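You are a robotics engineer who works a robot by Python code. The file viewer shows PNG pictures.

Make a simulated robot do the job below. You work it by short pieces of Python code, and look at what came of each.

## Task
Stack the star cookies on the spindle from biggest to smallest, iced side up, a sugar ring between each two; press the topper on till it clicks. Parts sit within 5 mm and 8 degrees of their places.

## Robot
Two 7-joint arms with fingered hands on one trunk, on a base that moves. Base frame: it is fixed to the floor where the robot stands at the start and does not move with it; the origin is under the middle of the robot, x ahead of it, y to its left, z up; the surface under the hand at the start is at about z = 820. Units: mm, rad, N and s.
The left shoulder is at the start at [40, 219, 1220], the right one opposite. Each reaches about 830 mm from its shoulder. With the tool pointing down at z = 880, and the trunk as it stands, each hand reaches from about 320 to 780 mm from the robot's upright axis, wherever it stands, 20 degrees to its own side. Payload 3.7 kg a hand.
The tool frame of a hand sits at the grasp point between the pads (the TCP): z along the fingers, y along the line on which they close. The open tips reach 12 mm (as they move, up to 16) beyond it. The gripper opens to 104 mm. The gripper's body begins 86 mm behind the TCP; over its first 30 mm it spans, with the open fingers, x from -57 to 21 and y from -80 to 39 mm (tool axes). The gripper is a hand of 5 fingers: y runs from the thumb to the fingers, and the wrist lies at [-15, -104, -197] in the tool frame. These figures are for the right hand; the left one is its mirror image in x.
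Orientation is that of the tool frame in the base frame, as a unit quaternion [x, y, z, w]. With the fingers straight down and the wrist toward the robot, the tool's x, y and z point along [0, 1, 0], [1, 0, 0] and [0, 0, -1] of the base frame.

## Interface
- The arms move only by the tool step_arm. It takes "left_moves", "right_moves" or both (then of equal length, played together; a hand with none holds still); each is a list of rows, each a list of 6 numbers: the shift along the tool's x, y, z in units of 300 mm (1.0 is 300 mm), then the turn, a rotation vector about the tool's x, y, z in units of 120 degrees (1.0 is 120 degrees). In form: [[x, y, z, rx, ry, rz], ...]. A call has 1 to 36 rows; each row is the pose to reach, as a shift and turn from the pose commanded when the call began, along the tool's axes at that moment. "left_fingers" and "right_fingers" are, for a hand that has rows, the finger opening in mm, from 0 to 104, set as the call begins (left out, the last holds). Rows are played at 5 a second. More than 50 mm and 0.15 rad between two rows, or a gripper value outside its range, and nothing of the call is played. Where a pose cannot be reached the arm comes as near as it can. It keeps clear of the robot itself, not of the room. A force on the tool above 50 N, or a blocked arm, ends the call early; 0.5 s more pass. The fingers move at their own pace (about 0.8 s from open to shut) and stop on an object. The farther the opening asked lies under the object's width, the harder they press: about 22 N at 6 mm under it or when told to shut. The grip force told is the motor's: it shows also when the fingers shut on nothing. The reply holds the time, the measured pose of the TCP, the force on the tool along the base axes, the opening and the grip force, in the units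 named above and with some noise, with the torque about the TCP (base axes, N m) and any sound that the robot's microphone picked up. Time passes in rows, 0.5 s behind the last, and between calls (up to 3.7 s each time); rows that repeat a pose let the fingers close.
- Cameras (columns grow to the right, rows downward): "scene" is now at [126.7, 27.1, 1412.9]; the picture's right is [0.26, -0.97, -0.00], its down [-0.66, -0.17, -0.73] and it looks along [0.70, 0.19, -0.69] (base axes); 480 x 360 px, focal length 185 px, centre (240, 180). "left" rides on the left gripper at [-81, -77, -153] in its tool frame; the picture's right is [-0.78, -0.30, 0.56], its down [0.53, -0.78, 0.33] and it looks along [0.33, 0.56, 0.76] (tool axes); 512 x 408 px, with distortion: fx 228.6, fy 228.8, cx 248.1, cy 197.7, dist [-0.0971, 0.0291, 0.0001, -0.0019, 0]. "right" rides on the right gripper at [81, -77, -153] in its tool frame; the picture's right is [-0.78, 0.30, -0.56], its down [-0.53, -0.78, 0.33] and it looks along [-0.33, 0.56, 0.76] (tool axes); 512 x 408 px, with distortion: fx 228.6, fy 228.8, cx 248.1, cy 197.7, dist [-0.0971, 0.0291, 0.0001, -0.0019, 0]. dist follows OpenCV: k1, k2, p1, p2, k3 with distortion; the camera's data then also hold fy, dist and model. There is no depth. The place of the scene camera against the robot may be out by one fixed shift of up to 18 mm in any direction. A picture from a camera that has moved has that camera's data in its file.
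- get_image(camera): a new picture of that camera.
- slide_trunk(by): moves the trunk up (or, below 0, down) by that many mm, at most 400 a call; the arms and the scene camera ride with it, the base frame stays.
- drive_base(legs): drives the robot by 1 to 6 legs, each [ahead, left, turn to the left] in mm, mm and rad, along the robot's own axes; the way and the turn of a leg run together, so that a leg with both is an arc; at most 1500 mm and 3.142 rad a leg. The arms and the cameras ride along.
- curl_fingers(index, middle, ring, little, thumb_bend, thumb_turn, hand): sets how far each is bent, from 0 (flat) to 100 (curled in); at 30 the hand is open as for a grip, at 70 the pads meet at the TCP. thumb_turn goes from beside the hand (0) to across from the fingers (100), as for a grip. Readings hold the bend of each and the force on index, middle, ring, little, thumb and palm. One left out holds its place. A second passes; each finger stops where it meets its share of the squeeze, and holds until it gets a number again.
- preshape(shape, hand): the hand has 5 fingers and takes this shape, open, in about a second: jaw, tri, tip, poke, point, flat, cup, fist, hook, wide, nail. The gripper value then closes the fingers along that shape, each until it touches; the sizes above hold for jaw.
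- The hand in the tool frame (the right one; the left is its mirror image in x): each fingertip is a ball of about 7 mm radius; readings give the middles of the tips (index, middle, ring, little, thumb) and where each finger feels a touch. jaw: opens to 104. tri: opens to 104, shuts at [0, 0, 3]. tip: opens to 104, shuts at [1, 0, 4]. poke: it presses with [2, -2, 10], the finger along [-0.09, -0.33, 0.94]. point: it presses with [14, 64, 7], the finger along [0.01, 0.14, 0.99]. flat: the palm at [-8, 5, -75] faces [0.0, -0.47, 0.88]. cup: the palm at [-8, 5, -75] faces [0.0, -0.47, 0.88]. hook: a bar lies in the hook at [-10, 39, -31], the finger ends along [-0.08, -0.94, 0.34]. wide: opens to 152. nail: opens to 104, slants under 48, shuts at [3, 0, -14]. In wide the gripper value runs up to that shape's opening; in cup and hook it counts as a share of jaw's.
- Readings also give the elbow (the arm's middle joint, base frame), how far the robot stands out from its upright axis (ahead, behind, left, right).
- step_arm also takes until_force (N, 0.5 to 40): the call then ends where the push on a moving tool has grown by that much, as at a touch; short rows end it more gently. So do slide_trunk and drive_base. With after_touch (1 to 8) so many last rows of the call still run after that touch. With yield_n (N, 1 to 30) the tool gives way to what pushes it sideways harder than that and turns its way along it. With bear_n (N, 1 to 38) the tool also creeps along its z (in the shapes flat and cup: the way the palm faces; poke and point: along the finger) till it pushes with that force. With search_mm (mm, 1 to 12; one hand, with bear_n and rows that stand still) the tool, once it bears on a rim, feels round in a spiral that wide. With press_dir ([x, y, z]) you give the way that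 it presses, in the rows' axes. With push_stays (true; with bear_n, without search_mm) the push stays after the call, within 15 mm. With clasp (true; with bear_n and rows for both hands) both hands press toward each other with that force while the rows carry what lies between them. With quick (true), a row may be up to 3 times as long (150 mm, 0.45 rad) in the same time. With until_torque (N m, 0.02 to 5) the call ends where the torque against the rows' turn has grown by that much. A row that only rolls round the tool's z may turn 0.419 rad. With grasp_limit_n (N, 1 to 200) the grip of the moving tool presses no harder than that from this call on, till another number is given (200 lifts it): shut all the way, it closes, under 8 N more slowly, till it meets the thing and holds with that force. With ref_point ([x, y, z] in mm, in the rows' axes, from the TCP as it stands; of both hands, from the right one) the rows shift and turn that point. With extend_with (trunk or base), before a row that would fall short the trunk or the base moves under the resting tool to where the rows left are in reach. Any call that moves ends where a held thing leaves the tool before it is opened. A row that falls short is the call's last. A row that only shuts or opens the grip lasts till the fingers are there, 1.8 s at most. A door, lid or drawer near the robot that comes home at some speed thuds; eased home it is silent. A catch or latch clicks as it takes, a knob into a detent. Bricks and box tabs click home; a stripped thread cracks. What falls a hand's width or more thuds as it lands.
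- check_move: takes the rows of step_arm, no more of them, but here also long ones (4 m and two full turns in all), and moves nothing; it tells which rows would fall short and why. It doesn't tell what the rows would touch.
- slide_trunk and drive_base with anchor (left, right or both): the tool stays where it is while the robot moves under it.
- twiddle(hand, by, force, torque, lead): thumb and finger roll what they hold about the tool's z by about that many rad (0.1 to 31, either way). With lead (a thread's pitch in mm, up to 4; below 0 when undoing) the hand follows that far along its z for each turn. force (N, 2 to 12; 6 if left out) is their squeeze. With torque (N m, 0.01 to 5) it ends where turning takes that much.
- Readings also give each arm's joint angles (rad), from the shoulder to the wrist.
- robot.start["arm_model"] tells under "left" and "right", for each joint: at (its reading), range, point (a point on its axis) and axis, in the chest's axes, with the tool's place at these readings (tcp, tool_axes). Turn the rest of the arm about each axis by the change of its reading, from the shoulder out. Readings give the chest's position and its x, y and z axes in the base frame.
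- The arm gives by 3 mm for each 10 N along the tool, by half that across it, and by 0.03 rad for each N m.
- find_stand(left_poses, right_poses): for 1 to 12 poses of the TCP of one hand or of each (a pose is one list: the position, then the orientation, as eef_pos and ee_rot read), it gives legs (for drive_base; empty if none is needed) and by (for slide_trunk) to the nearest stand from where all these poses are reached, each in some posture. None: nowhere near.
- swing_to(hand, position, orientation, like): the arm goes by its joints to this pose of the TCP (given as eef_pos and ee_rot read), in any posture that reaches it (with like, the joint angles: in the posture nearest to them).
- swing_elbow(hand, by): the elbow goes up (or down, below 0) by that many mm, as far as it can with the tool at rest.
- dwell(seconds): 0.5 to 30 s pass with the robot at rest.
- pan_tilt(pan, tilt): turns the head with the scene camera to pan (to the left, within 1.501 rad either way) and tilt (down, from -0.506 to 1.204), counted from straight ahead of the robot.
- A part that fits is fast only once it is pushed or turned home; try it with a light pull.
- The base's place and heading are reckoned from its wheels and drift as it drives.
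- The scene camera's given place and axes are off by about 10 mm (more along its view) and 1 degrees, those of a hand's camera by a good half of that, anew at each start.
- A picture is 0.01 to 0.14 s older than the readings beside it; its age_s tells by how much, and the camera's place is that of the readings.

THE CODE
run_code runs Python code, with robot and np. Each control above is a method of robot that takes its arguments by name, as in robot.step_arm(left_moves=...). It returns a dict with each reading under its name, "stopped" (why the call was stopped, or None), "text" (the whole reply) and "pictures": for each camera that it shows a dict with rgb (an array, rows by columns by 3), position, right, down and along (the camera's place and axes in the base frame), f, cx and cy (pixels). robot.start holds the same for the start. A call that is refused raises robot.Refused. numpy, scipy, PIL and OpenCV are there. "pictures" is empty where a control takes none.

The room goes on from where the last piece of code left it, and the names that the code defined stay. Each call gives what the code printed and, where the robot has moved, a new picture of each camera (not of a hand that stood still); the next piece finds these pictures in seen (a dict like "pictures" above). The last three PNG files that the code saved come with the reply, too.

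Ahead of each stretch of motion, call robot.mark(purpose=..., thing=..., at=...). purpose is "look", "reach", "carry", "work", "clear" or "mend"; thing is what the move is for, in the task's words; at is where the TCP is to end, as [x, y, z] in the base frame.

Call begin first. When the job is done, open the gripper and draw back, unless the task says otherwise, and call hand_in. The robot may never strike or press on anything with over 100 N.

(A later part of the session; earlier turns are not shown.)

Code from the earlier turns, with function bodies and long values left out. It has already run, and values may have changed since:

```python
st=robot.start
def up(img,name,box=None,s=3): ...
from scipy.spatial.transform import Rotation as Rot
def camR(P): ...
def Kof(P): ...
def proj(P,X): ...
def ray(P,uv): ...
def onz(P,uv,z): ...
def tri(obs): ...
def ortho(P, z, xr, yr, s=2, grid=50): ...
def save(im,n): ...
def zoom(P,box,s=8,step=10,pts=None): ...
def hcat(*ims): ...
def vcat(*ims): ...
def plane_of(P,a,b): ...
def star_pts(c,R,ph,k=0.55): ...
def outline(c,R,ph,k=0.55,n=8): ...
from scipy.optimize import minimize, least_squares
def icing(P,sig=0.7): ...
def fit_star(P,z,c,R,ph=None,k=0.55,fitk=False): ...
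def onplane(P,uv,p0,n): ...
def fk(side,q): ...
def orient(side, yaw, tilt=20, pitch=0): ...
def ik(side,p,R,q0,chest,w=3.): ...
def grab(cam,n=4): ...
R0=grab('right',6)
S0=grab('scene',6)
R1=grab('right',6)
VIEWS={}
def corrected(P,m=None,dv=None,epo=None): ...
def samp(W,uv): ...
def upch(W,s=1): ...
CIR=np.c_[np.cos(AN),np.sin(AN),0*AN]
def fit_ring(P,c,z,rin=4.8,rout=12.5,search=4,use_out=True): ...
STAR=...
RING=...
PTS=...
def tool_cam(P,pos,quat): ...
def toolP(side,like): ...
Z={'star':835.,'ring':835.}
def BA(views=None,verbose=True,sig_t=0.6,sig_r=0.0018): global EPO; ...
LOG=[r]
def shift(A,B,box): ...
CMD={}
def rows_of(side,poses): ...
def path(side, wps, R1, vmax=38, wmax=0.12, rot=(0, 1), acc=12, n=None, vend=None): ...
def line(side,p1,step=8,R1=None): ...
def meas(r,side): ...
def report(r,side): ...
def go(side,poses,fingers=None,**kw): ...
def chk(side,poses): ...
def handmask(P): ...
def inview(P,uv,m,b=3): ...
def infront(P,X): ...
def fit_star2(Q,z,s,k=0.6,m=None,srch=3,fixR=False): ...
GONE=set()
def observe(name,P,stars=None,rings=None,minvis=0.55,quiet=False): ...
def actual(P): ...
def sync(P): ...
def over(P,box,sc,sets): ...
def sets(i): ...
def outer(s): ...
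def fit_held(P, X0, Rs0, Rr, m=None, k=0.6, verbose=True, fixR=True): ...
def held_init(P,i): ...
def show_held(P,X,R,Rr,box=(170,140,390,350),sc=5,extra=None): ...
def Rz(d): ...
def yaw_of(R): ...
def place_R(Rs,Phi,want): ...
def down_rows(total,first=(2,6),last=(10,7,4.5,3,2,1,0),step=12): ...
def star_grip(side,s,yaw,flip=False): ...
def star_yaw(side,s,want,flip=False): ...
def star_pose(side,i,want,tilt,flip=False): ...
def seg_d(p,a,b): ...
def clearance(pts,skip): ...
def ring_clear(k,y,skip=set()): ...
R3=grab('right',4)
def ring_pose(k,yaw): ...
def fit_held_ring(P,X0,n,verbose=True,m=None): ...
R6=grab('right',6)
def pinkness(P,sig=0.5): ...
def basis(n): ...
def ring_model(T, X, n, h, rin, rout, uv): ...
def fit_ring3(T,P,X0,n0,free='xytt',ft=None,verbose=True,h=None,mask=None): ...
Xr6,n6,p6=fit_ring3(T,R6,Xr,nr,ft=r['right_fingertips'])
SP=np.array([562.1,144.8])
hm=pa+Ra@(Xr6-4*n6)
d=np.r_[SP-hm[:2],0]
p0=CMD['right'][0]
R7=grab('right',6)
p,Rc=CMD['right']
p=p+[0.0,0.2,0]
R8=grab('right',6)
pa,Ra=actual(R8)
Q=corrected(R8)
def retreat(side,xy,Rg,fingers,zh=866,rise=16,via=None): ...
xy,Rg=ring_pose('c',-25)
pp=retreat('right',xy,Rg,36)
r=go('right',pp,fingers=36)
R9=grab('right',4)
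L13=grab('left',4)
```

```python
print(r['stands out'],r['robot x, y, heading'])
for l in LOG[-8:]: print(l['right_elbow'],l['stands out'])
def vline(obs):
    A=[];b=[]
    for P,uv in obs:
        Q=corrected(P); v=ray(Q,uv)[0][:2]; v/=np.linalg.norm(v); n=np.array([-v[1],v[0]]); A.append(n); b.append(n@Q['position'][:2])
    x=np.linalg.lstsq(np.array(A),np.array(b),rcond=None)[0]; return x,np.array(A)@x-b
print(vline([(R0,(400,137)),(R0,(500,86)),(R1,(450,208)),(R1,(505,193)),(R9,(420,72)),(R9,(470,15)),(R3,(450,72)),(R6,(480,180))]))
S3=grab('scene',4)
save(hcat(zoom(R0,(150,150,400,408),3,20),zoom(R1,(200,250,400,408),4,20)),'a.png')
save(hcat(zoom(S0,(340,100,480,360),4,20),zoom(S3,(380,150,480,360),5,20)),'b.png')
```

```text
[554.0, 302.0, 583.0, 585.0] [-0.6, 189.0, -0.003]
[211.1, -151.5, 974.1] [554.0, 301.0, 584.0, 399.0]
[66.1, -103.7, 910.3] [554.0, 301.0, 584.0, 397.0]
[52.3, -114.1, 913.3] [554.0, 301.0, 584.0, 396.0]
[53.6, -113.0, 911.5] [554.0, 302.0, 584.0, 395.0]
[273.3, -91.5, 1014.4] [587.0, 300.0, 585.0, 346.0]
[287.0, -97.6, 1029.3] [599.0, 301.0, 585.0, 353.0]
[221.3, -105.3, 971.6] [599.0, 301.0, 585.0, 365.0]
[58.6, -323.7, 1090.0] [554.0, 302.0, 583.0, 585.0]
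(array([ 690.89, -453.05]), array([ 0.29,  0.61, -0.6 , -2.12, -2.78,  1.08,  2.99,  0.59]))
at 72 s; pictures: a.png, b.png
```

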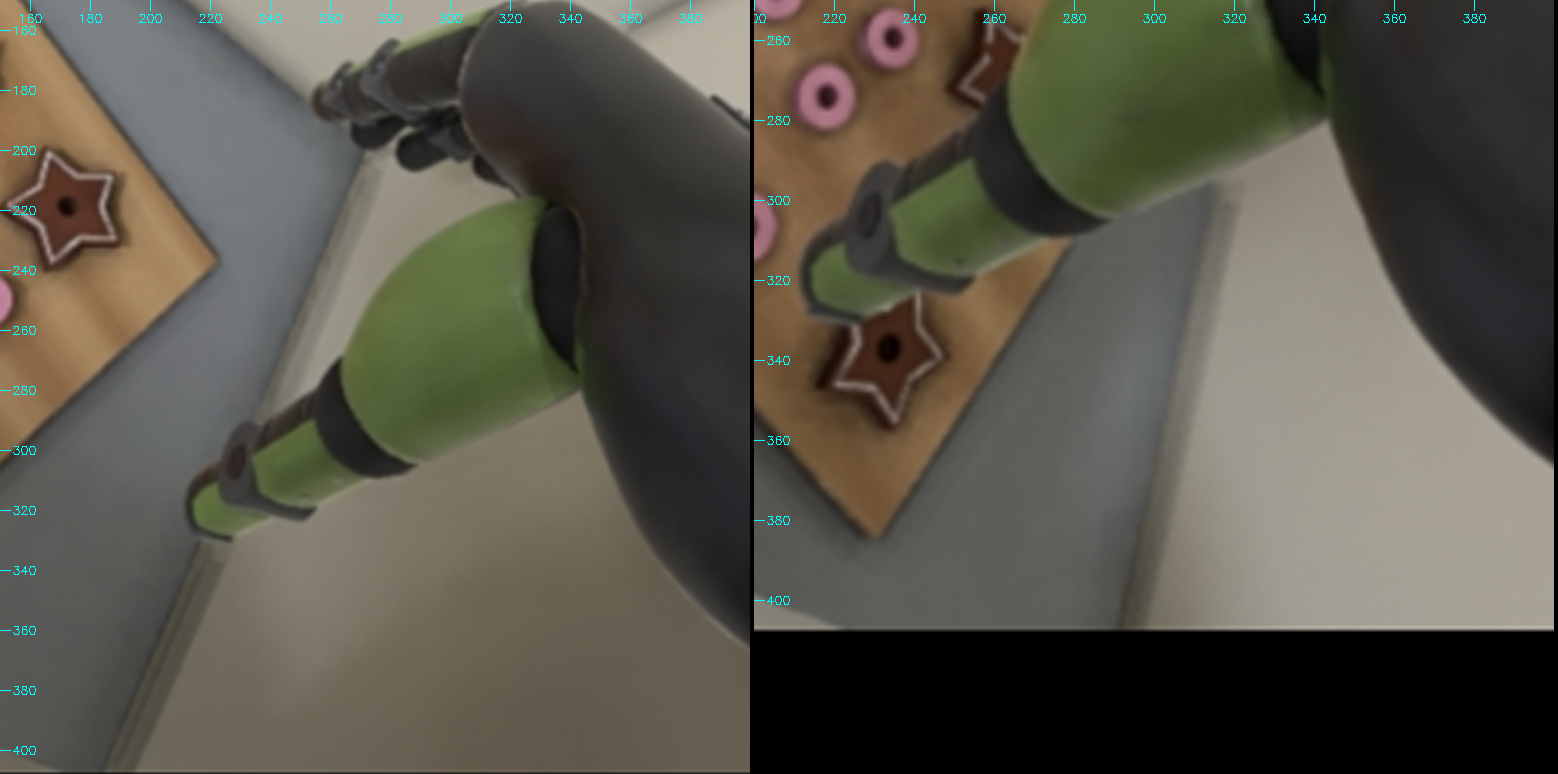

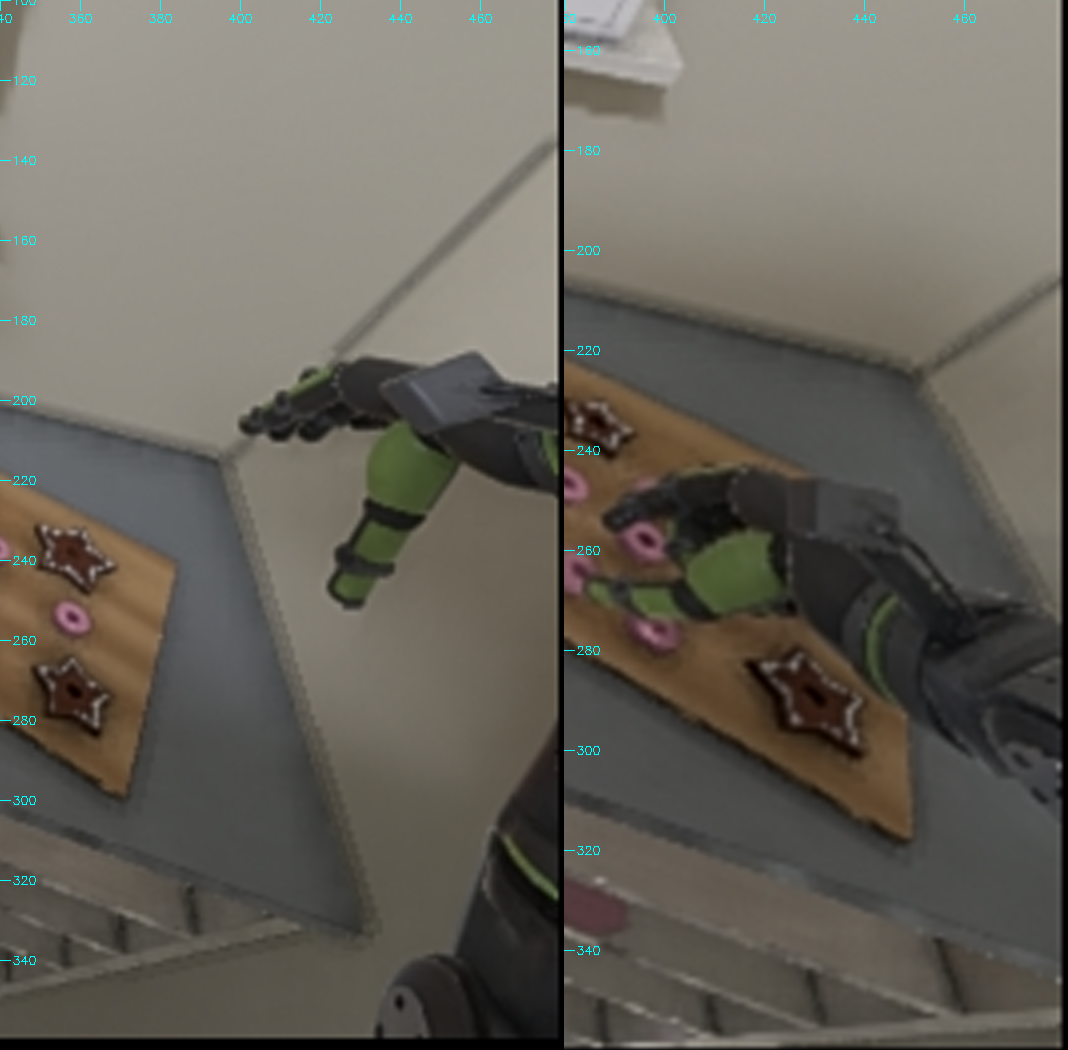

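```python
robot.mark(purpose='look',thing='side wall beside the right elbow',at=[460,-155,866])
r=robot.pan_tilt(pan=-1.2,tilt=0.75); LOG.append(r)
S4=grab('scene',4); S4['epoch']=1; Q=corrected(S4)
xs=[691,320,200,60,-100]
W=[[x,-453+0.094*(691-x),z] for x in xs for z in (0,820,1090)]
save(zoom(S4,(0,0,480,360),3,20,proj(Q,[w for w in W if infront(Q,w)[0]]+[r['right_elbow']])),'a.png')
print(r['right_elbow'],r['stands out'])
```

```text
[58.6, -323.7, 1090.0] [554.0, 302.0, 583.0, 585.0]
at 74 s; pictures: scene, a.png
```

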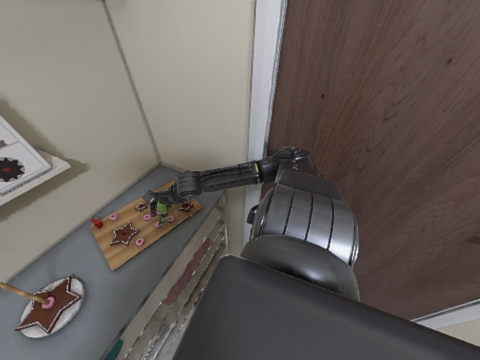

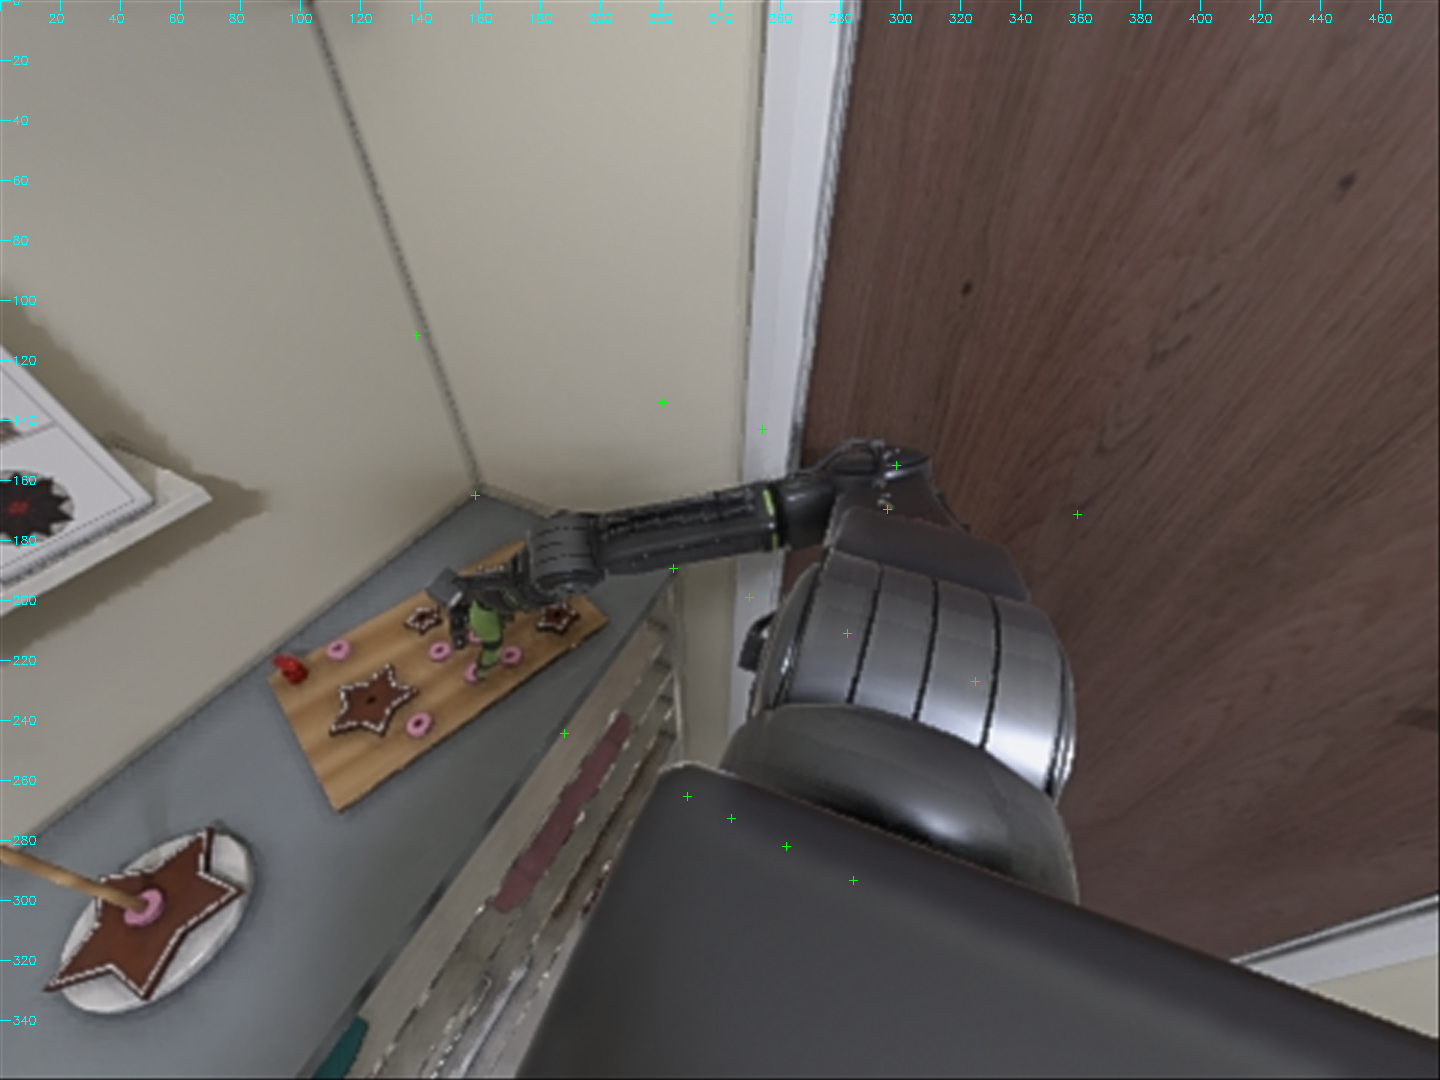

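```python
def swivel(side,q):
    _,_,P=fk(side,np.array(q)); s,e,w=P[1],P[3],P[5]; u=(w-s)/np.linalg.norm(w-s)
    d=np.array([0,0,-1.]); d-=u*(d@u); d/=np.linalg.norm(d); o=np.cross(u,d)*(1 if side=='left' else -1); v=e-s
    return np.degrees(np.arctan2(v@o,v@d))
for side in ('right','left'):
    last=None
    for l in [st]+LOG:
        q=l[side+'_joint angles']
        if last is None or np.abs(np.array(q)-last).max()>0.03: print(side,l['time'],np.array(l[side+'_eef_pos']).round(),np.array(q),round(swivel(side,q)),np.array(l[side+'_elbow']).round())
        last=np.array(q)
save(zoom(S4,(220,120,360,260),8,10),'a.png')
```

```text
right 0.0 [ 478. -321. 1025.] [ 0.54  0.37  0.16  2.05  0.42 -1.97  0.04] 13 [ 207. -334.  977.]
right 46.3 [ 462. -117.  864.] [ 0.03  0.21  0.3   2.    0.41 -1.34  0.41] 12 [  66. -104.  910.]
right 49.1 [ 460. -117.  841.] [-0.02  0.25  0.25  1.96  0.43 -1.24  0.45] 17 [  52. -114.  913.]
right 55.5 [ 548.  119. 1040.] [ 0.8   0.23 -0.58  1.91  0.25 -1.78  1.25] 31 [ 273.  -92. 1014.]
right 58.1 [ 560.  144. 1026.] [ 0.87  0.25 -0.72  1.83  0.29 -1.7   1.37] 39 [ 287.  -98. 1029.]
right 66.5 [561. 144. 858.] [ 0.59  0.28 -0.83  1.64  0.1  -1.28  1.44] 39 [ 221. -105.  972.]
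right 71.8 [ 460. -156.  867.] [ 0.02  1.17 -0.37  1.96  0.64 -0.76  1.3 ] 82 [  59. -324. 1090.]
left 0.0 [ 468.  155. 1086.] [ 1.26  0.74 -0.97  2.14  0.94 -1.79  1.11] 67 [ 277.  418. 1158.]
left 7.9 [635. 599. 895.] [ 0.93  0.83 -0.77  0.92  1.4  -0.89  0.02] 64 [ 233.  630. 1096.]
left 9.5 [640. 608. 852.] [ 0.9   0.74 -0.73  0.73  1.45 -0.81 -0.16] 62 [ 240.  608. 1084.]
left 12.4 [640. 609. 838.] [ 0.91  0.71 -0.71  0.66  1.47 -0.8  -0.22] 61 [ 246.  602. 1079.]
left 18.1 [641. 609. 868.] [ 0.92  0.76 -0.73  0.77  1.42 -0.85 -0.11] 61 [ 241.  614. 1087.]
left 24.7 [ 548.  263. 1037.] [ 1.04  0.56 -0.92  1.91  0.65 -1.5   1.44] 58 [ 285.  561. 1093.]
left 27.0 [ 558.  162. 1036.] [ 1.09  0.29 -1.02  1.75  0.52 -1.51  1.55] 56 [ 317.  481. 1088.]
left 30.3 [559. 160. 983.] [ 0.99  0.3  -1.06  1.72  0.44 -1.41  1.56] 55 [ 305.  485. 1062.]
left 37.1 [559. 163. 849.] [ 0.8   0.3  -1.16  1.53  0.24 -1.1   1.61] 55 [ 269.  480. 1010.]
left 42.9 [497. 508. 870.] [ 0.68  1.23 -1.05  1.78  0.99 -0.6   0.89] 91 [ 126.  699. 1131.]
left 46.3 [497. 507. 870.] [ 0.72  1.24 -1.1   1.78  0.99 -0.59  0.91] 92 [ 129.  698. 1137.]
at 74 s; pictures: a.png
```

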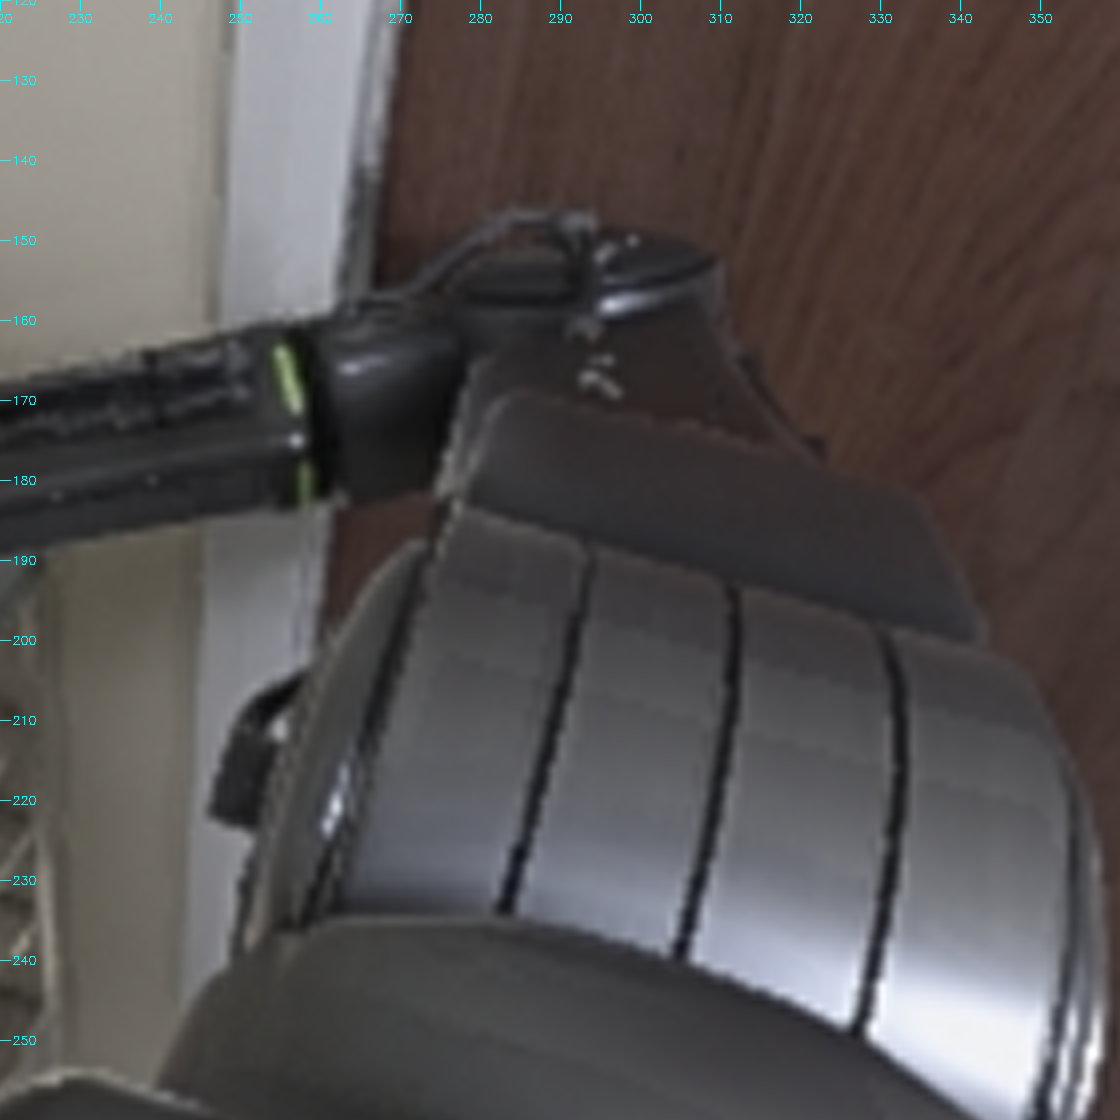

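```python
CH=np.array([3.5,188,1219.5])
def jac(side,q):
    p,R,_=fk(side,q); J=np.zeros((6,7))
    for i in range(7):
        d=q.copy(); d[i]+=1e-5; p2,R2,_=fk(side,d); J[:3,i]=(p2-p)/1e-5; J[3:,i]=Rot.from_matrix(R2@R.T).as_rotvec()/1e-5
    return J
def simul(side,q0,q1,W=np.ones(7),N=25,null=None):
    q=np.array(q0,float); p0,R0,_=fk(side,q); p1,R1,_=fk(side,np.array(q1,float)); rv=Rot.from_matrix(R1@R0.T).as_rotvec()
    for k in range(1,N+1):
        p=p0+(p1-p0)*k/N; R=Rot.from_rotvec(rv*k/N).as_matrix()@R0
        pc,Rc,_=fk(side,q); e=np.r_[p-pc,Rot.from_matrix(R@Rc.T).as_rotvec()]; J=jac(side,q)/W
        q=q+np.linalg.pinv(J)@e/W
    return q
segs={'right':[(0.0,46.3),(49.1,55.5),(58.1,66.5),(66.5,71.8)],'left':[(0.0,7.9),(18.1,24.7),(27.0,37.1),(37.1,42.9)]}
byt={l['time']:l for l in [st]+LOG}
for side in segs:
    for a,b in segs[side]:
        q0,q1=byt[a][side+'_joint angles'],byt[b][side+'_joint angles']
        print(side,a,b,'obs',round(swivel(side,q0)),'->',round(swivel(side,q1)),'pinv',round(swivel(side,simul(side,q0,q1))),'w',round(swivel(side,simul(side,q0,q1,np.array([2,2,2,2,1,1,1.])))))
```

```text
right 0.0 46.3 obs 13 -> 12 pinv 0 w 11
right 49.1 55.5 obs 17 -> 31 pinv 3 w 3
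right 58.1 66.5 obs 39 -> 39 pinv 40 w 40
right 66.5 71.8 obs 39 -> 82 pinv 85 w 88
left 0.0 7.9 obs 67 -> 64 pinv 67 w 74
left 18.1 24.7 obs 61 -> 58 pinv 57 w 54
left 27.0 37.1 obs 56 -> 55 pinv 56 w 57
left 37.1 42.9 obs 55 -> 91 pinv 94 w 91
at 74 s; pictures: none, as the robot has not moved
```

```python
def simpath(side,q,poses,chest,N=20):
    q=np.array(q,float); out=[]
    for p1,R1 in poses:
        p0,R0,_=fk(side,q); p1=np.array(p1)-chest; rv=Rot.from_matrix(R1@R0.T).as_rotvec()
        for k in range(1,N+2):
            a=min(k/N,1); p=p0+(p1-p0)*a; R=Rot.from_rotvec(rv*a).as_matrix()@R0
            pc,Rc,_=fk(side,q); e=np.r_[p-pc,Rot.from_matrix(R@Rc.T).as_rotvec()]; J=jac(side,q); J[:3]/=200; e[:3]/=200
            q=q+J.T@np.linalg.solve(J@J.T+1e-5*np.eye(6),e)
        P=fk(side,q)[2]+chest
        print(side,np.round(p1+chest),round(yaw_of(R1)),q,'sw',round(swivel(side,q)),'elb',P[3].round(),'wr',P[5].round(),'e',np.linalg.norm(fk(side,q)[0]-p1).round(1))
    return q
ch2=CH+[0,70,0]
simpath('left',r['left_joint angles'],[([496,508,868],orient('left',6,20)),([552,158,1036],orient('left',52,24)),([552,158,860],orient('left',52,24)),([598,362,838],orient('left',6,20)),([558,158,1036],orient('left',16,24)),([515,635,838],orient('left',38,20)),([552,158,1036],orient('left',52,24)),([452,372,838],orient('left',1,20)),([552,158,1036],orient('left',52,24)),([643,474,838],orient('left',52,20))],ch2)
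simpath('right',r['right_joint angles'],[([460,-155,866],orient('right',-25,25)),([561,143,1030],orient('right',-25,25)),([561,143,870],orient('right',-25,25)),([640,-120,840],orient('right',-25,25)),([534,-288,840],orient('right',-42,20)),([561,143,1030],orient('right',-20,20)),([415,-266,840],orient('right',-27,20)),([478,-270,840],orient('right',-25,25)),([655,-77,860],orient('right',-25,20))],ch2)
```

```text
left [496. 508. 868.] 6 [ 0.72  1.1  -1.08  1.86  0.77 -0.75  1.12] sw 84 elb [ 154.  751. 1105.] wr [ 384.  578. 1048.] e 0.0
left [ 552.  158. 1036.] 52 [ 1.17 -0.21 -1.1   1.32  0.19 -1.95  2.04] sw 52 elb [ 327.  395. 1109.] wr [ 414.  134. 1210.] e 0.0
left [552. 158. 860.] 52 [ 0.91 -0.19 -1.28  1.11  0.06 -1.61  2.2 ] sw 51 elb [ 288.  399. 1037.] wr [ 414.  134. 1034.] e 0.0
left [598. 362. 838.] 6 [ 0.99  0.56 -1.32  1.41  0.65 -0.81  1.25] sw 75 elb [ 276.  631. 1071.] wr [ 486.  432. 1018.] e 0.0
left [ 558.  158. 1036.] 16 [ 1.27  0.1  -1.22  1.53  0.58 -1.49  1.68] sw 65 elb [ 346.  489. 1132.] wr [ 432.  220. 1210.] e 0.0
left [515. 635. 838.] 38 [ 0.75  1.18 -1.2   1.73  0.5  -0.81  1.73] sw 94 elb [ 140.  763. 1124.] wr [ 382.  635. 1018.] e 0.0
left [ 552.  158. 1036.] 52 [ 1.25 -0.17 -1.2   1.32  0.34 -1.93  2.13] sw 60 elb [ 337.  405. 1130.] wr [ 414.  134. 1210.] e 0.0
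left [452. 372. 838.] 1 [ 0.88  0.86 -1.44  1.99  0.4  -0.91  1.54] sw 82 elb [ 212.  705. 1081.] wr [ 346.  452. 1018.] e 0.0
left [ 552.  158. 1036.] 52 [ 1.25 -0.17 -1.2   1.32  0.34 -1.93  2.13] sw 60 elb [ 336.  405. 1129.] wr [ 414.  134. 1210.] e 0.0
left [643. 474. 838.] 52 [ 0.96  0.5  -1.21  1.26  0.35 -1.22  1.89] sw 70 elb [ 281.  614. 1063.] wr [ 514.  442. 1018.] e 0.0
right [ 460. -155.  866.] -25 [-0.03  1.34 -0.38  1.79  0.89 -0.52  1.14] sw 95 elb [  57. -268. 1139.] wr [ 324. -199. 1038.] e 0.0
right [ 561.  143. 1030.] -25 [ 0.88  0.49 -0.71  1.89  0.49 -1.61  1.38] sw 47 elb [ 271.  -99. 1050.] wr [ 425.   99. 1202.] e 0.0
right [561. 143. 870.] -25 [ 0.61  0.5  -0.82  1.72  0.26 -1.22  1.43] sw 49 elb [ 215. -100.  994.] wr [ 425.   99. 1042.] e 0.0
right [ 640. -120.  840.] -25 [ 0.75  0.76 -0.73  1.06  0.99 -0.7   0.67] sw 64 elb [ 214. -171. 1056.] wr [ 504. -164. 1012.] e 0.0
right [ 534. -288.  840.] -42 [ 0.46  1.13 -0.63  1.23  0.96 -0.64  0.95] sw 83 elb [ 121. -242. 1096.] wr [ 402. -279. 1020.] e 0.0
right [ 561.  143. 1030.] -20 [ 0.99  0.54 -0.83  1.85  0.59 -1.59  1.33] sw 54 elb [ 282. -111. 1078.] wr [ 435.  102. 1210.] e 0.0
right [ 415. -266.  840.] -27 [ 0.06  1.56 -0.74  1.59  1.27 -0.18  0.87] sw 120 elb [  56. -278. 1204.] wr [ 285. -291. 1020.] e 0.1
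right [ 478. -270.  840.] -25 [ 0.24  1.3  -0.62  1.31  1.71 -0.43  0.23] sw 98 elb [  79. -264. 1132.] wr [ 342. -314. 1012.] e 0.0
right [655. -77. 860.] -25 [ 0.84  0.7  -0.81  1.12  0.79 -0.83  0.86] sw 63 elb [ 237. -155. 1063.] wr [ 526. -107. 1040.] e 0.0
at 74 s; pictures: none, as the robot has not moved
```

```python
robot.mark(purpose='mend',thing='room for the right elbow by the door',at=[460,-155,866])
r=robot.drive_base(legs=[[0,55,0]],anchor='both'); LOG.append(r)
print(r['stopped'],r['robot x, y, heading'],r['stands out'])
r=robot.pan_tilt(pan=-0.2,tilt=0.7); LOG.append(r)
report(r,'left'); report(r,'right'); print(r['robot x, y, heading'],r['stands out'],r['chest axes'])
L14=grab('left',4); R10=grab('right',4)
```

```text
None [-2.1, 240.2, 0.0] [554.0, 302.0, 572.0, 594.0]
t=77.4 left stop=None pos=[495.8 509.8 869.6] err=[-0.27  1.36  1.6 ] rot_err=[ 4.52 -1.98  6.66] F=[-0.2, 0.5, -0.6] gap=83.5 grip=0.1 ff=[0.0, 0.1, 0.0, 0.0, 0.0, 0.0]
   idx [-0.6, 49.9, 4.2] thumb [0.5, -50.7, 2.7] q [0.705, 1.138, -1.065, 1.866, 0.792, -0.723, 1.096] elbow [146.7, 740.2, 1112.4] trunk [-456.0, 15.0]
t=77.4 right stop=None pos=[ 459.8 -152.4  866. ] err=[-2.34  2.33  0.  ] rot_err=[-0.27  3.52 -2.51] F=[-0.8, 0.6, -0.2] gap=35.2 grip=0.0 ff=[0.0, 0.0, 0.1, 0.1, 0.1, 0.1]
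   idx [0.3, 25.4, 3.9] thumb [0.9, -25.7, 2.8] q [-0.035, 1.306, -0.351, 1.848, 0.812, -0.581, 1.201] elbow [57.3, -284.1, 1128.7] trunk [-456.0, 15.0]
[-2.0, 240.2, 0.0] [554.0, 302.0, 573.0, 594.0] [[1.0, -0.001, -0.0013], [0.001, 1.0, 0.0004], [0.0013, -0.0004, 1.0]]
at 77 s; pictures: scene
```

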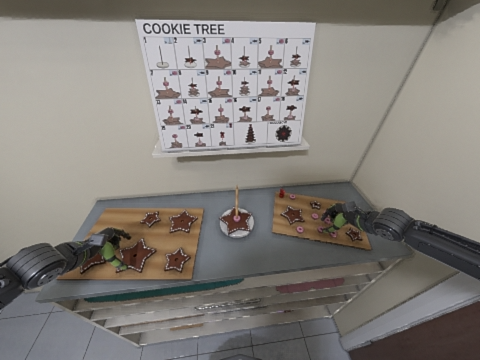

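```python
EPO2=np.zeros(3)
_corrected0=corrected
def corrected(P,m=None,dv=None,epo=None):
    if P.get('epoch',1)==2:
        P2=dict(P); P2['epoch']=0; Q=_corrected0(P2,m,dv,EPO2); Q['epoch']=2; return Q
    return _corrected0(P,m,dv,epo)
def land(k):
    if k[0]=='star': p=STAR[k[1]]; return np.c_[star_pts(p[:2],p[2],p[3],.6)[::2],np.full(5,Z['star'])],0.4
    if k[0]=='ring': return np.array([[*RING[k[1]],Z['ring']]]),0.3
    return np.array([PTS[k[1]]]),0.7
def resid(P,dv):
    Q=corrected(P,dv=dv); out=[dv[:3]/0.7,dv[3:]/0.002]
    for k,uv in P['obs'].items():
        X,s=land(k); out.append(((proj(Q,X)-uv)/s).ravel())
    return np.concatenate(out)
U6=np.array([1,1,1,300,300,300.])
def localize(P,verbose=True):
    s=least_squares(lambda x:resid(P,x/U6),np.zeros(6),loss='soft_l1',f_scale=2,diff_step=None); P['dv']=s.x/U6
    if verbose: print('loc',P['cam'],list(P['obs']),s.x,'chi',np.sqrt((s.fun**2).mean()).round(2))
def look(side,n=4,stars=None,rings=None,extra=None,minvis=0.55,loc=True):
    P=grab(side,n); P['epoch']=2; P['obs']=dict(extra or {})
    observe('tmp',P,stars=stars,rings=rings,quiet=True,minvis=minvis); VIEWS.pop('tmp')
    if loc: localize(P)
    return P
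L14=look('left',loc=False); R10=look('right',loc=False)
def f(x):
    global EPO2
    EPO2=x[:3]/[1,1,300]; return np.r_[resid(L14,x[3:9]/U6),resid(R10,x[9:]/U6),x[:3]/[5,5,3]]
s=least_squares(f,np.zeros(15)); f(s.x); print(s.x, np.sqrt((s.fun**2).mean()))
L14=look('left'); R10=look('right')
for P in (L14,R10):
    pa,Ra=actual(P); print(pa-CMD[P['cam']][0],Rot.from_matrix(Ra@CMD[P['cam']][1].T).as_rotvec()*1000)
print(Rot.from_matrix(actual(L14)[1]@actual(L13)[1].T).as_rotvec()*1000,Rot.from_matrix(actual(R10)[1]@actual(R9)[1].T).as_rotvec()*1000)
```

```text
[-0.08  0.16 -0.24  0.12 -1.12 -0.49  0.31 -0.33  0.09 -0.12  1.13  0.32  0.12 -0.05  0.18] 0.38533403557419066
loc left [('star', 2), ('star', 3), ('star', 6), ('star', 7)] [ 0.12 -1.13 -0.49  0.32 -0.34  0.08] chi 0.38
loc right [('star', 5), ('star', 10), ('ring', 'a'), ('ring', 'c'), ('ring', 'i')] [-0.12  1.14  0.32  0.09 -0.05  0.17] chi 0.41
[ 0.36 -1.04  1.08] [ 5.87 -2.09  5.53]
[-1.39  1.22  1.24] [ 0.58  4.4  -3.18]
[0.28 1.13 1.26] [-0.11  0.85  0.92]
at 77 s; pictures: none, as the robot has not moved
```

```python
def descend_rows(side,xy,z,R):
    p,R0=CMD[side]; H=p[2]-z; rv=Rot.from_matrix(R0.T@R).as_rotvec(); out=[]
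    for a,b in ((.08,.3),(.27,.7),(.52,.95),(.75,1),(.9,1),(.97,1),(1,1)):
        out.append((np.r_[p[:2]+(np.array(xy)-p[:2])*b,p[2]-H*a],R0@Rot.from_rotvec(rv*b).as_matrix()))
    return out
def pick_star(side,i,want,tilt,z,force,P,flip=False):
    xy,Rg,g=star_pose(side,i,want,tilt,flip); sync(P)
    robot.mark(purpose='reach',thing=NAME[i],at=[*xy,z])
    print('to',xy,'from',CMD[side][0])
    r=go(side,descend_rows(side,xy,z,Rg))
    r=go(side,[CMD[side]]*2,fingers=0,grasp_limit_n=force)
    GONE.add(('star',i))
    P=look(side); X0,Rs0=held_init(P,i); k=0.585 if i<5 else 0.595
    X,Rs=fit_held(P,X0,Rs0,STAR[i][2]*(1+(0.6-k)*.8),k=k)
    print('tcp',actual(P)[0]); save(show_held(P,X,Rs,STAR[i][2],(150,140,370,350)),'a.png')
    return X,Rs,r
NAME={1:'biggest star cookie',10:'smallest star cookie'}
NAME.update({i:f'{w} biggest star cookie' for i,w in zip(range(2,10),'second third fourth fifth sixth seventh eighth ninth'.split())})
Xh,Rsh,r=pick_star('left',2,6,20,837.4,10,L14)
```

```text
sync left [ 0.36 -1.04  1.08] [ 5.87 -2.09  5.53]
to [495.5 508.6] from [496.43 507.4  869.08]
t=79.0 left stop=None pos=[493.6 509.  840.8] err=[-1.9  0.4  3.4] rot_err=[ 4.52 -1.97  2.77] F=[0.1, -0.2, 2.3] gap=82.9 grip=0.0 ff=[0.1, 0.0, 0.1, 0.1, 2.6, 0.0]
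   idx [-0.6, 49.9, 4.2] thumb [-1.1, -50.7, 2.9] q [0.651, 1.105, -1.073, 1.808, 0.735, -0.663, 1.107] elbow [145.7, 737.9, 1099.3] trunk [-456.0, 15.0]
    left_touch [None, None, None, None, [5.2, -55.8, 10.1]]
    left joints allow a turn about the tool's z of [0.349, -2.618]
t=80.3 left stop=None pos=[493.5 508.6 839.5] err=[-2.   0.   2.1] rot_err=[5.47 2.01 0.73] F=[-1.6, 0.8, 4.3] gap=68.2 grip=9.8 ff=[7.9, 0.0, 0.0, 0.1, 11.4, 0.1]
   idx [-0.4, 39.2, 3.5] thumb [-1.6, -43.3, 2.9] q [0.656, 1.105, -1.075, 1.806, 0.745, -0.667, 1.1] elbow [145.7, 737.9, 1099.3] trunk [-456.0, 15.0]
    left_mean force [-1.0, 0.12, 3.53]
    left_touch [[0.0, 35.0, 5.0], None, None, None, [-0.1, -40.7, 6.4]]
    right_mean force [-0.19, -0.34, 0.41]
    left joints allow a turn about the tool's z of [0.349, -2.618]
loc left [('star', 3), ('star', 6), ('star', 7)] [ 0.24  1.61  0.03  0.54 -0.39 -0.11] chi 0.49
held [-13.7   -0.97   7.57] shift [-0.34 -0.33  0.08] rot deg [0.2  0.11 0.44] -48.9 0.64
tcp [494.58 508.05 839.6 ]
at 80 s; pictures: scene, left, a.png
```

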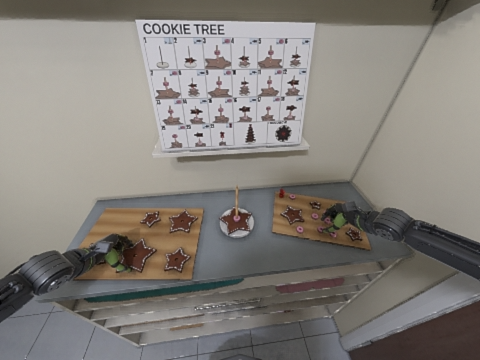

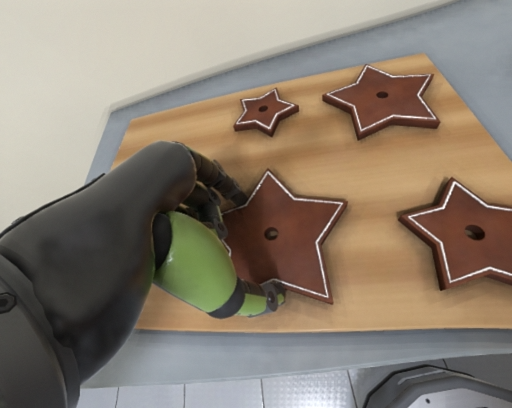

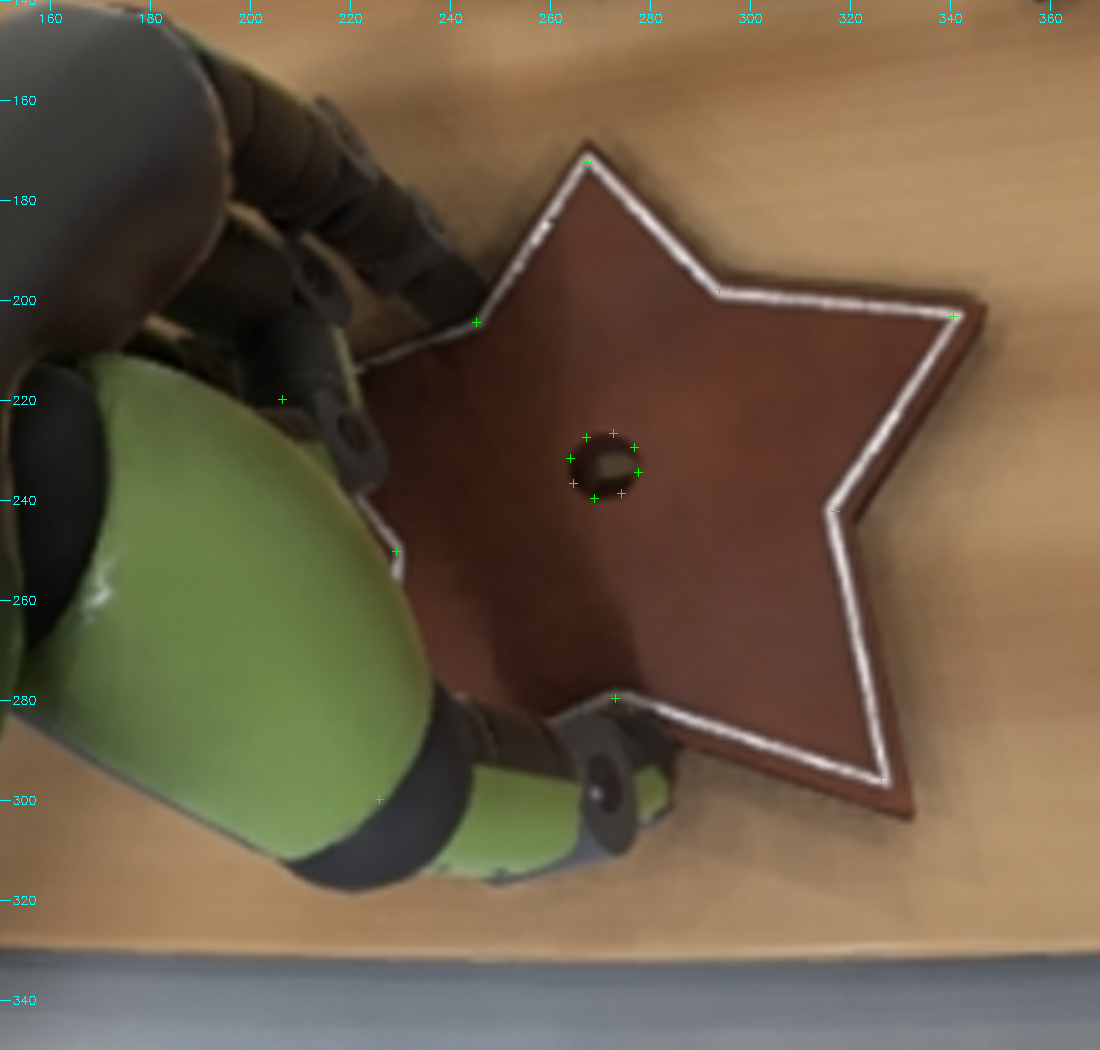

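```python
def droop(side,X,Rs,deg,flip=False):
    sg=(1 if side=='left' else -1)*(-1 if flip else 1); D=Rot.from_euler('y',sg*deg,degrees=True).as_matrix(); c=np.array([0,0,3.8])
    return c+D@(X-c),D@Rs
def carry_rows(side,Rp,tgt,lift=55,far=90):
    p=CMD[side][0]; out=Rz(yaw_of(Rp)*0.3)@np.array([0,1. if side=='left' else -1.,0])
    b=tgt+far*out+[-14,0,14]; a=np.r_[0.7*p[:2]+0.3*b[:2],p[2]+0.72*(b[2]-p[2])]; a[0]=min(a[0],545)
    return path(side,[p+[0,0,lift],a,b,tgt+8*out+[0,0,16],tgt],Rp,rot=(0.08,0.92),acc=9,vmax=40)
Xp,Rsp=droop('left',Xh,Rsh,4); print(Xp)
Rp=place_R(Rsp,34,52); print(yaw_of(Rp),Rp@[0,0,-1])
tgt=np.array([*SP,1032.])-Rp@Xp
pp=carry_rows('left',Rp,tgt,far=110); print(np.array([q for q,_ in pp])); chk('left',pp)
```

```text
[-13.4   -0.97   8.52]
51.6202842266541 [-0.32  0.24  0.92]
[[ 495.5   508.56  840.84]
 [ 495.51  508.38  845.72]
 [ 495.54  507.8   853.35]
 [ 495.61  506.23  864.78]
 [ 495.78  502.6   880.57]
 [ 496.11  495.44  900.59]
 [ 496.68  483.21  923.92]
 [ 497.53  464.89  948.91]
 [ 498.72  439.33  972.58]
 [ 500.19  407.73  993.01]
 [ 501.84  372.4  1009.7 ]
 [ 503.64  335.64 1022.96]
 [ 506.84  299.72 1033.9 ]
 [ 511.98  266.23 1042.25]
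 [ 519.09  236.49 1047.47]
 [ 527.81  211.72 1049.42]
 [ 535.99  192.08 1049.  ]
 [ 542.08  177.2  1047.06]
 [ 546.19  166.87 1044.01]
 [ 548.6   160.52 1040.51]
 [ 549.82  157.1  1037.27]
 [ 550.38  155.29 1034.41]]
22 every row is in reach
left fingertips at the last pose, as now bent (base frame): [[576.0, 186.0, 1030.0], [525.0, 171.0, 1076.0], [509.0, 179.0, 1077.0], [499.0, 186.0, 1078.0], [526.0, 121.0, 1030.0]]
at 80 s; pictures: scene
```

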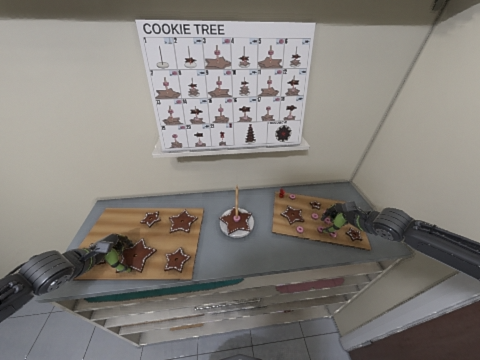

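```python
robot.mark(purpose='carry',thing=NAME[2],at=[tgt[0],tgt[1],863])
r=go('left',pp)
def star_at_spindle(side,i,X,Rs,box=None):
    P=look(side,6); k=0.585 if i<5 else 0.595; Rr=STAR[i][2]*(1+(0.6-k)*.8)
    X,Rs=fit_held(P,X,Rs,Rr,k=k); X,Rs=fit_held(P,X,Rs,Rr,k=k,verbose=False)
    pa,Ra=actual(P); print('tcp',pa,'hole',pa+Ra@X,'mid',pa+Ra@(X-4*Rs[:,2]),'normal',Ra@Rs[:,2]*57.3,'phase',np.degrees(np.arctan2((Ra@Rs)[1,0],(Ra@Rs)[0,0]))%72,'SP',SP)
    T=corrected(toolP(side,P)); c=proj(T,X)[0]; t=proj(corrected(P),[[*SP,PTS['tip'][2]]]); print('tip px',t)
    b=(round(c[0]-20),round(c[1]-20),round(c[0]+20),round(c[1]+22))
    save(hcat(show_held(P,X,Rs,Rr,(round(c[0]-90),round(c[1]-85),round(c[0]+90),round(c[1]+85)),4),zoom(P,b,16,5,np.vstack([t,proj(T,X+5.5*CIR[::6]@Rs.T)]))),'a.png')
    return P,X,Rs
P,Xh,Rsh=star_at_spindle('left',2,Xp,Rsp)
```

```text
t=85.7 left stop=None pos=[ 550.8  157.4 1032.9] err=[ 0.42  2.11 -1.51] rot_err=[ 1.21 -2.9   3.63] F=[0.2, -0.6, -0.7] gap=67.1 grip=10.5 ff=[9.3, 0.1, 0.0, 0.1, 9.3, 0.0]
   idx [-0.6, 40.1, 4.1] thumb [-1.1, -42.6, 3.2] q [1.506, -0.061, -1.534, 1.398, 0.757, -1.799, 2.403] elbow [354.9, 420.4, 1202.0] trunk [-456.0, 15.0]
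    left_touch [[-0.2, 35.8, 3.8], None, None, None, [-0.5, -37.0, 4.2]]
    left joints allow a turn about the tool's z of [4.189, -1.222]
loc left [] [0. 0. 0. 0. 0. 0.] chi 0.0
held [-13.35  -0.2    8.4 ] shift [ 0.52 -0.57  0.09] rot deg [ 0.1   0.31 -0.29] -23.1 0.64
tcp [ 551.6   155.01 1032.67] hole [ 563.78  145.26 1030.39] mid [ 563.78  145.24 1026.39] normal [-0.09  0.21 57.3 ] phase 34.056922270591045 SP [562.1 144.8]
tip px [[271.51 240.09]]
at 86 s; pictures: scene, left, a.png
```

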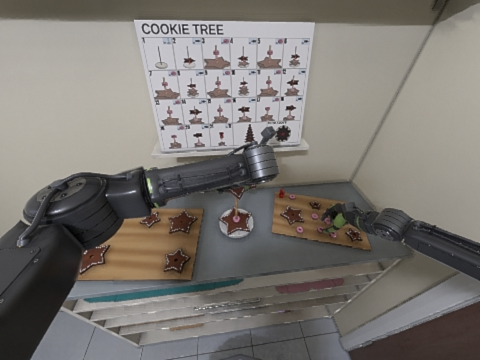

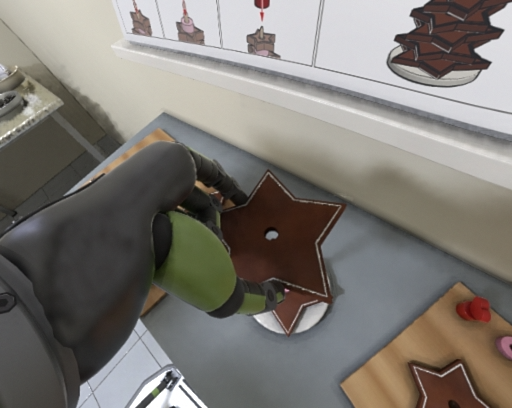

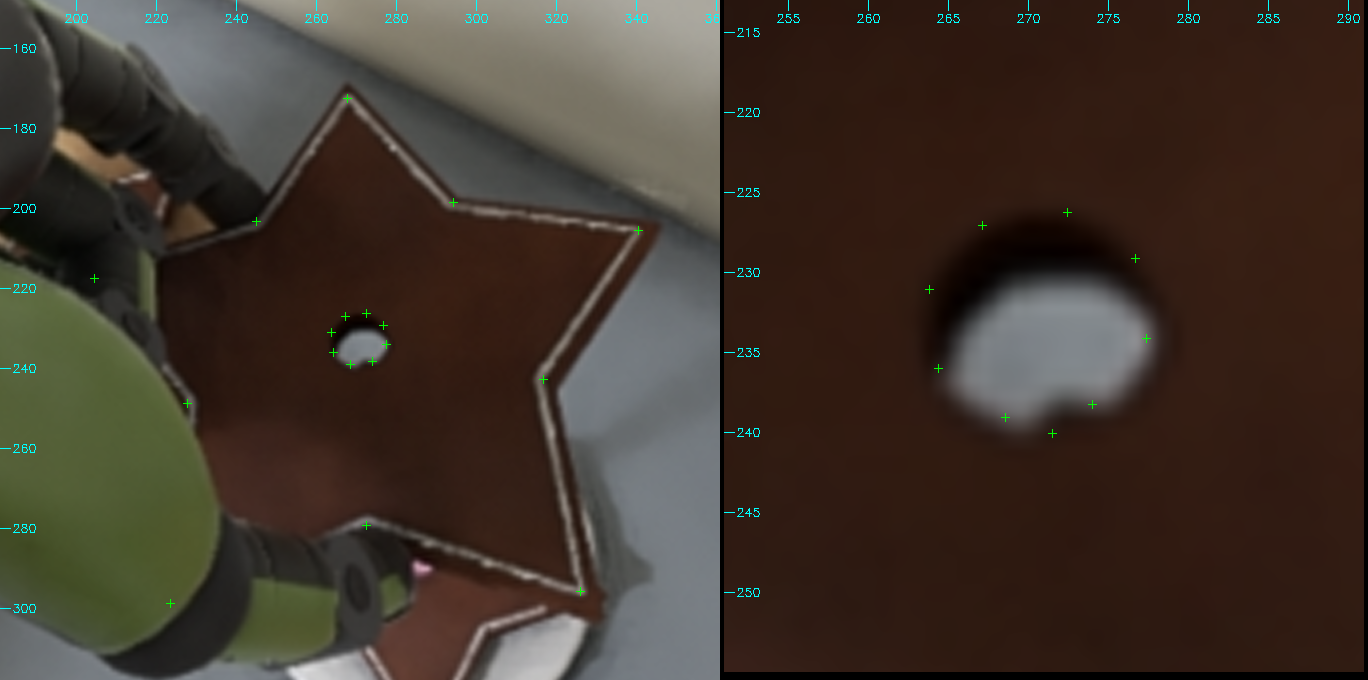

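```python
def thread(side,P,mid_tool,top_now_tool,ztop_end,tip_px=None,force=2.5,bias=(0,0),Rnew=None):
    Q=corrected(P); pa,Ra=sync(P)
    sp=SP if tip_px is None else onz(Q,tip_px,PTS['tip'][2])[0,:2]
    m=pa+Ra@mid_tool; zt=(pa+Ra@top_now_tool)[2]; d=np.r_[sp-m[:2]+bias,0]; print('spindle',sp,'correction',d[:2],'top z',zt)
    p,Rc=CMD[side]; total=zt-ztop_end
    first=[a for a in (0.5,3,7,11,15,19,23,27) if a<total-11] or [0.5]
    last=[a for a in (10,7,4.5,3,2,1,0) if total-a>first[-1]+.3]
    rows=down_rows(total,first=first,last=last)
    pp=[(p+d*(0.7 if j==0 else 1)+[0,0,-dz],Rc) for j,dz in enumerate(rows)]
    r=go(side,pp,until_force=force)
    P=look(side,4); pa,Ra=sync(P); print('top now',pa+Ra@top_now_tool)
    return r,P
_go=go
def go(side,poses,fingers=None,**kw):
    a={side+'_moves':rows_of(side,poses)}
    if fingers is not None: a[side+'_fingers']=float(fingers)
    r=robot.step_arm(**a,**kw); LOG.append(r)
    CMD[side]=(np.array(poses[-1][0]),poses[-1][1])
    p,R=meas(r,side); ft=r[side+'_fingertips']
    print(f"t={r['time']} {side} rows={len(poses)} pos={p} err={p-CMD[side][0]} F={r[side+'_contact_force']} gap={r[side+'_finger_gap']} grip={r[side+'_grip_force']} ff={[r[side+'_finger forces'][j] for j in (0,1,2,3,4,5)]} tips={ft[0]},{ft[4]} elbow={r[side+'_elbow']} out={r['stands out'][2:]}")
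    for k in r:
        if k not in st and k!='pictures' and 'joints allow' not in k and 'mean force' not in k and not k.startswith('stopped'): print('   ',k,r[k])
    if r['stopped']: CMD[side]=(p,poses[-1][1]); print('   STOP',r['stopped'][:90])
    return r
r,P=thread('left',P,Xh-4*Rsh[:,2],Xh,858.5,tip_px=(272.3,239.7))
Xh,Rsh=fit_held(P,Xh,Rsh,STAR[2][2]*1.012,k=0.585); pa,Ra=actual(P); print(pa+Ra@Xh,Ra@Rsh[:,2]*57.3)
save(zoom(P,(150,120,390,370),5,20),'a.png')
```

```text
sync left [ 1.22 -0.27 -1.74] [ 2.05 -2.15  6.09]
spindle [562.71 144.42] correction [-1.07 -0.83] top z 1030.3902652302309
t=94.3 left rows=26 pos=[550.5 155.8 865.5] err=[-0.02  1.61  4.72] F=[-0.5, -0.5, 1.0] gap=67.0 grip=10.2 ff=[9.5, 0.1, 0.1, 0.0, 9.6, 0.0] tips=[-0.6, 40.1, 4.1],[-1.1, -42.6, 3.2] elbow=[327.4, 411.4, 1092.4] out=[275.0, 596.0]
    left_touch [[0.0, 34.5, 4.2], None, None, None, [-2.0, -37.5, 3.0]]
   STOP stopped in row 26 (left hand): the force on the tool changed by as much as was asked; the 
loc left [('star', 4), ('star', 7)] [-0.19  0.12 -0.23 -0.17  0.11 -0.03] chi 0.27
sync left [-0.22  0.16 -0.05] [ 1.08 -2.3   6.15]
top now [562.46 146.2  863.18]
held [-13.75  -0.35   8.18] shift [-0.31 -0.04  0.33] rot deg [-0.71  1.3   0.19] -23.2 0.64
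[562.59 145.91 863.51] [-1.15  1.31 57.27]
at 94 s; pictures: scene, left, a.png
```

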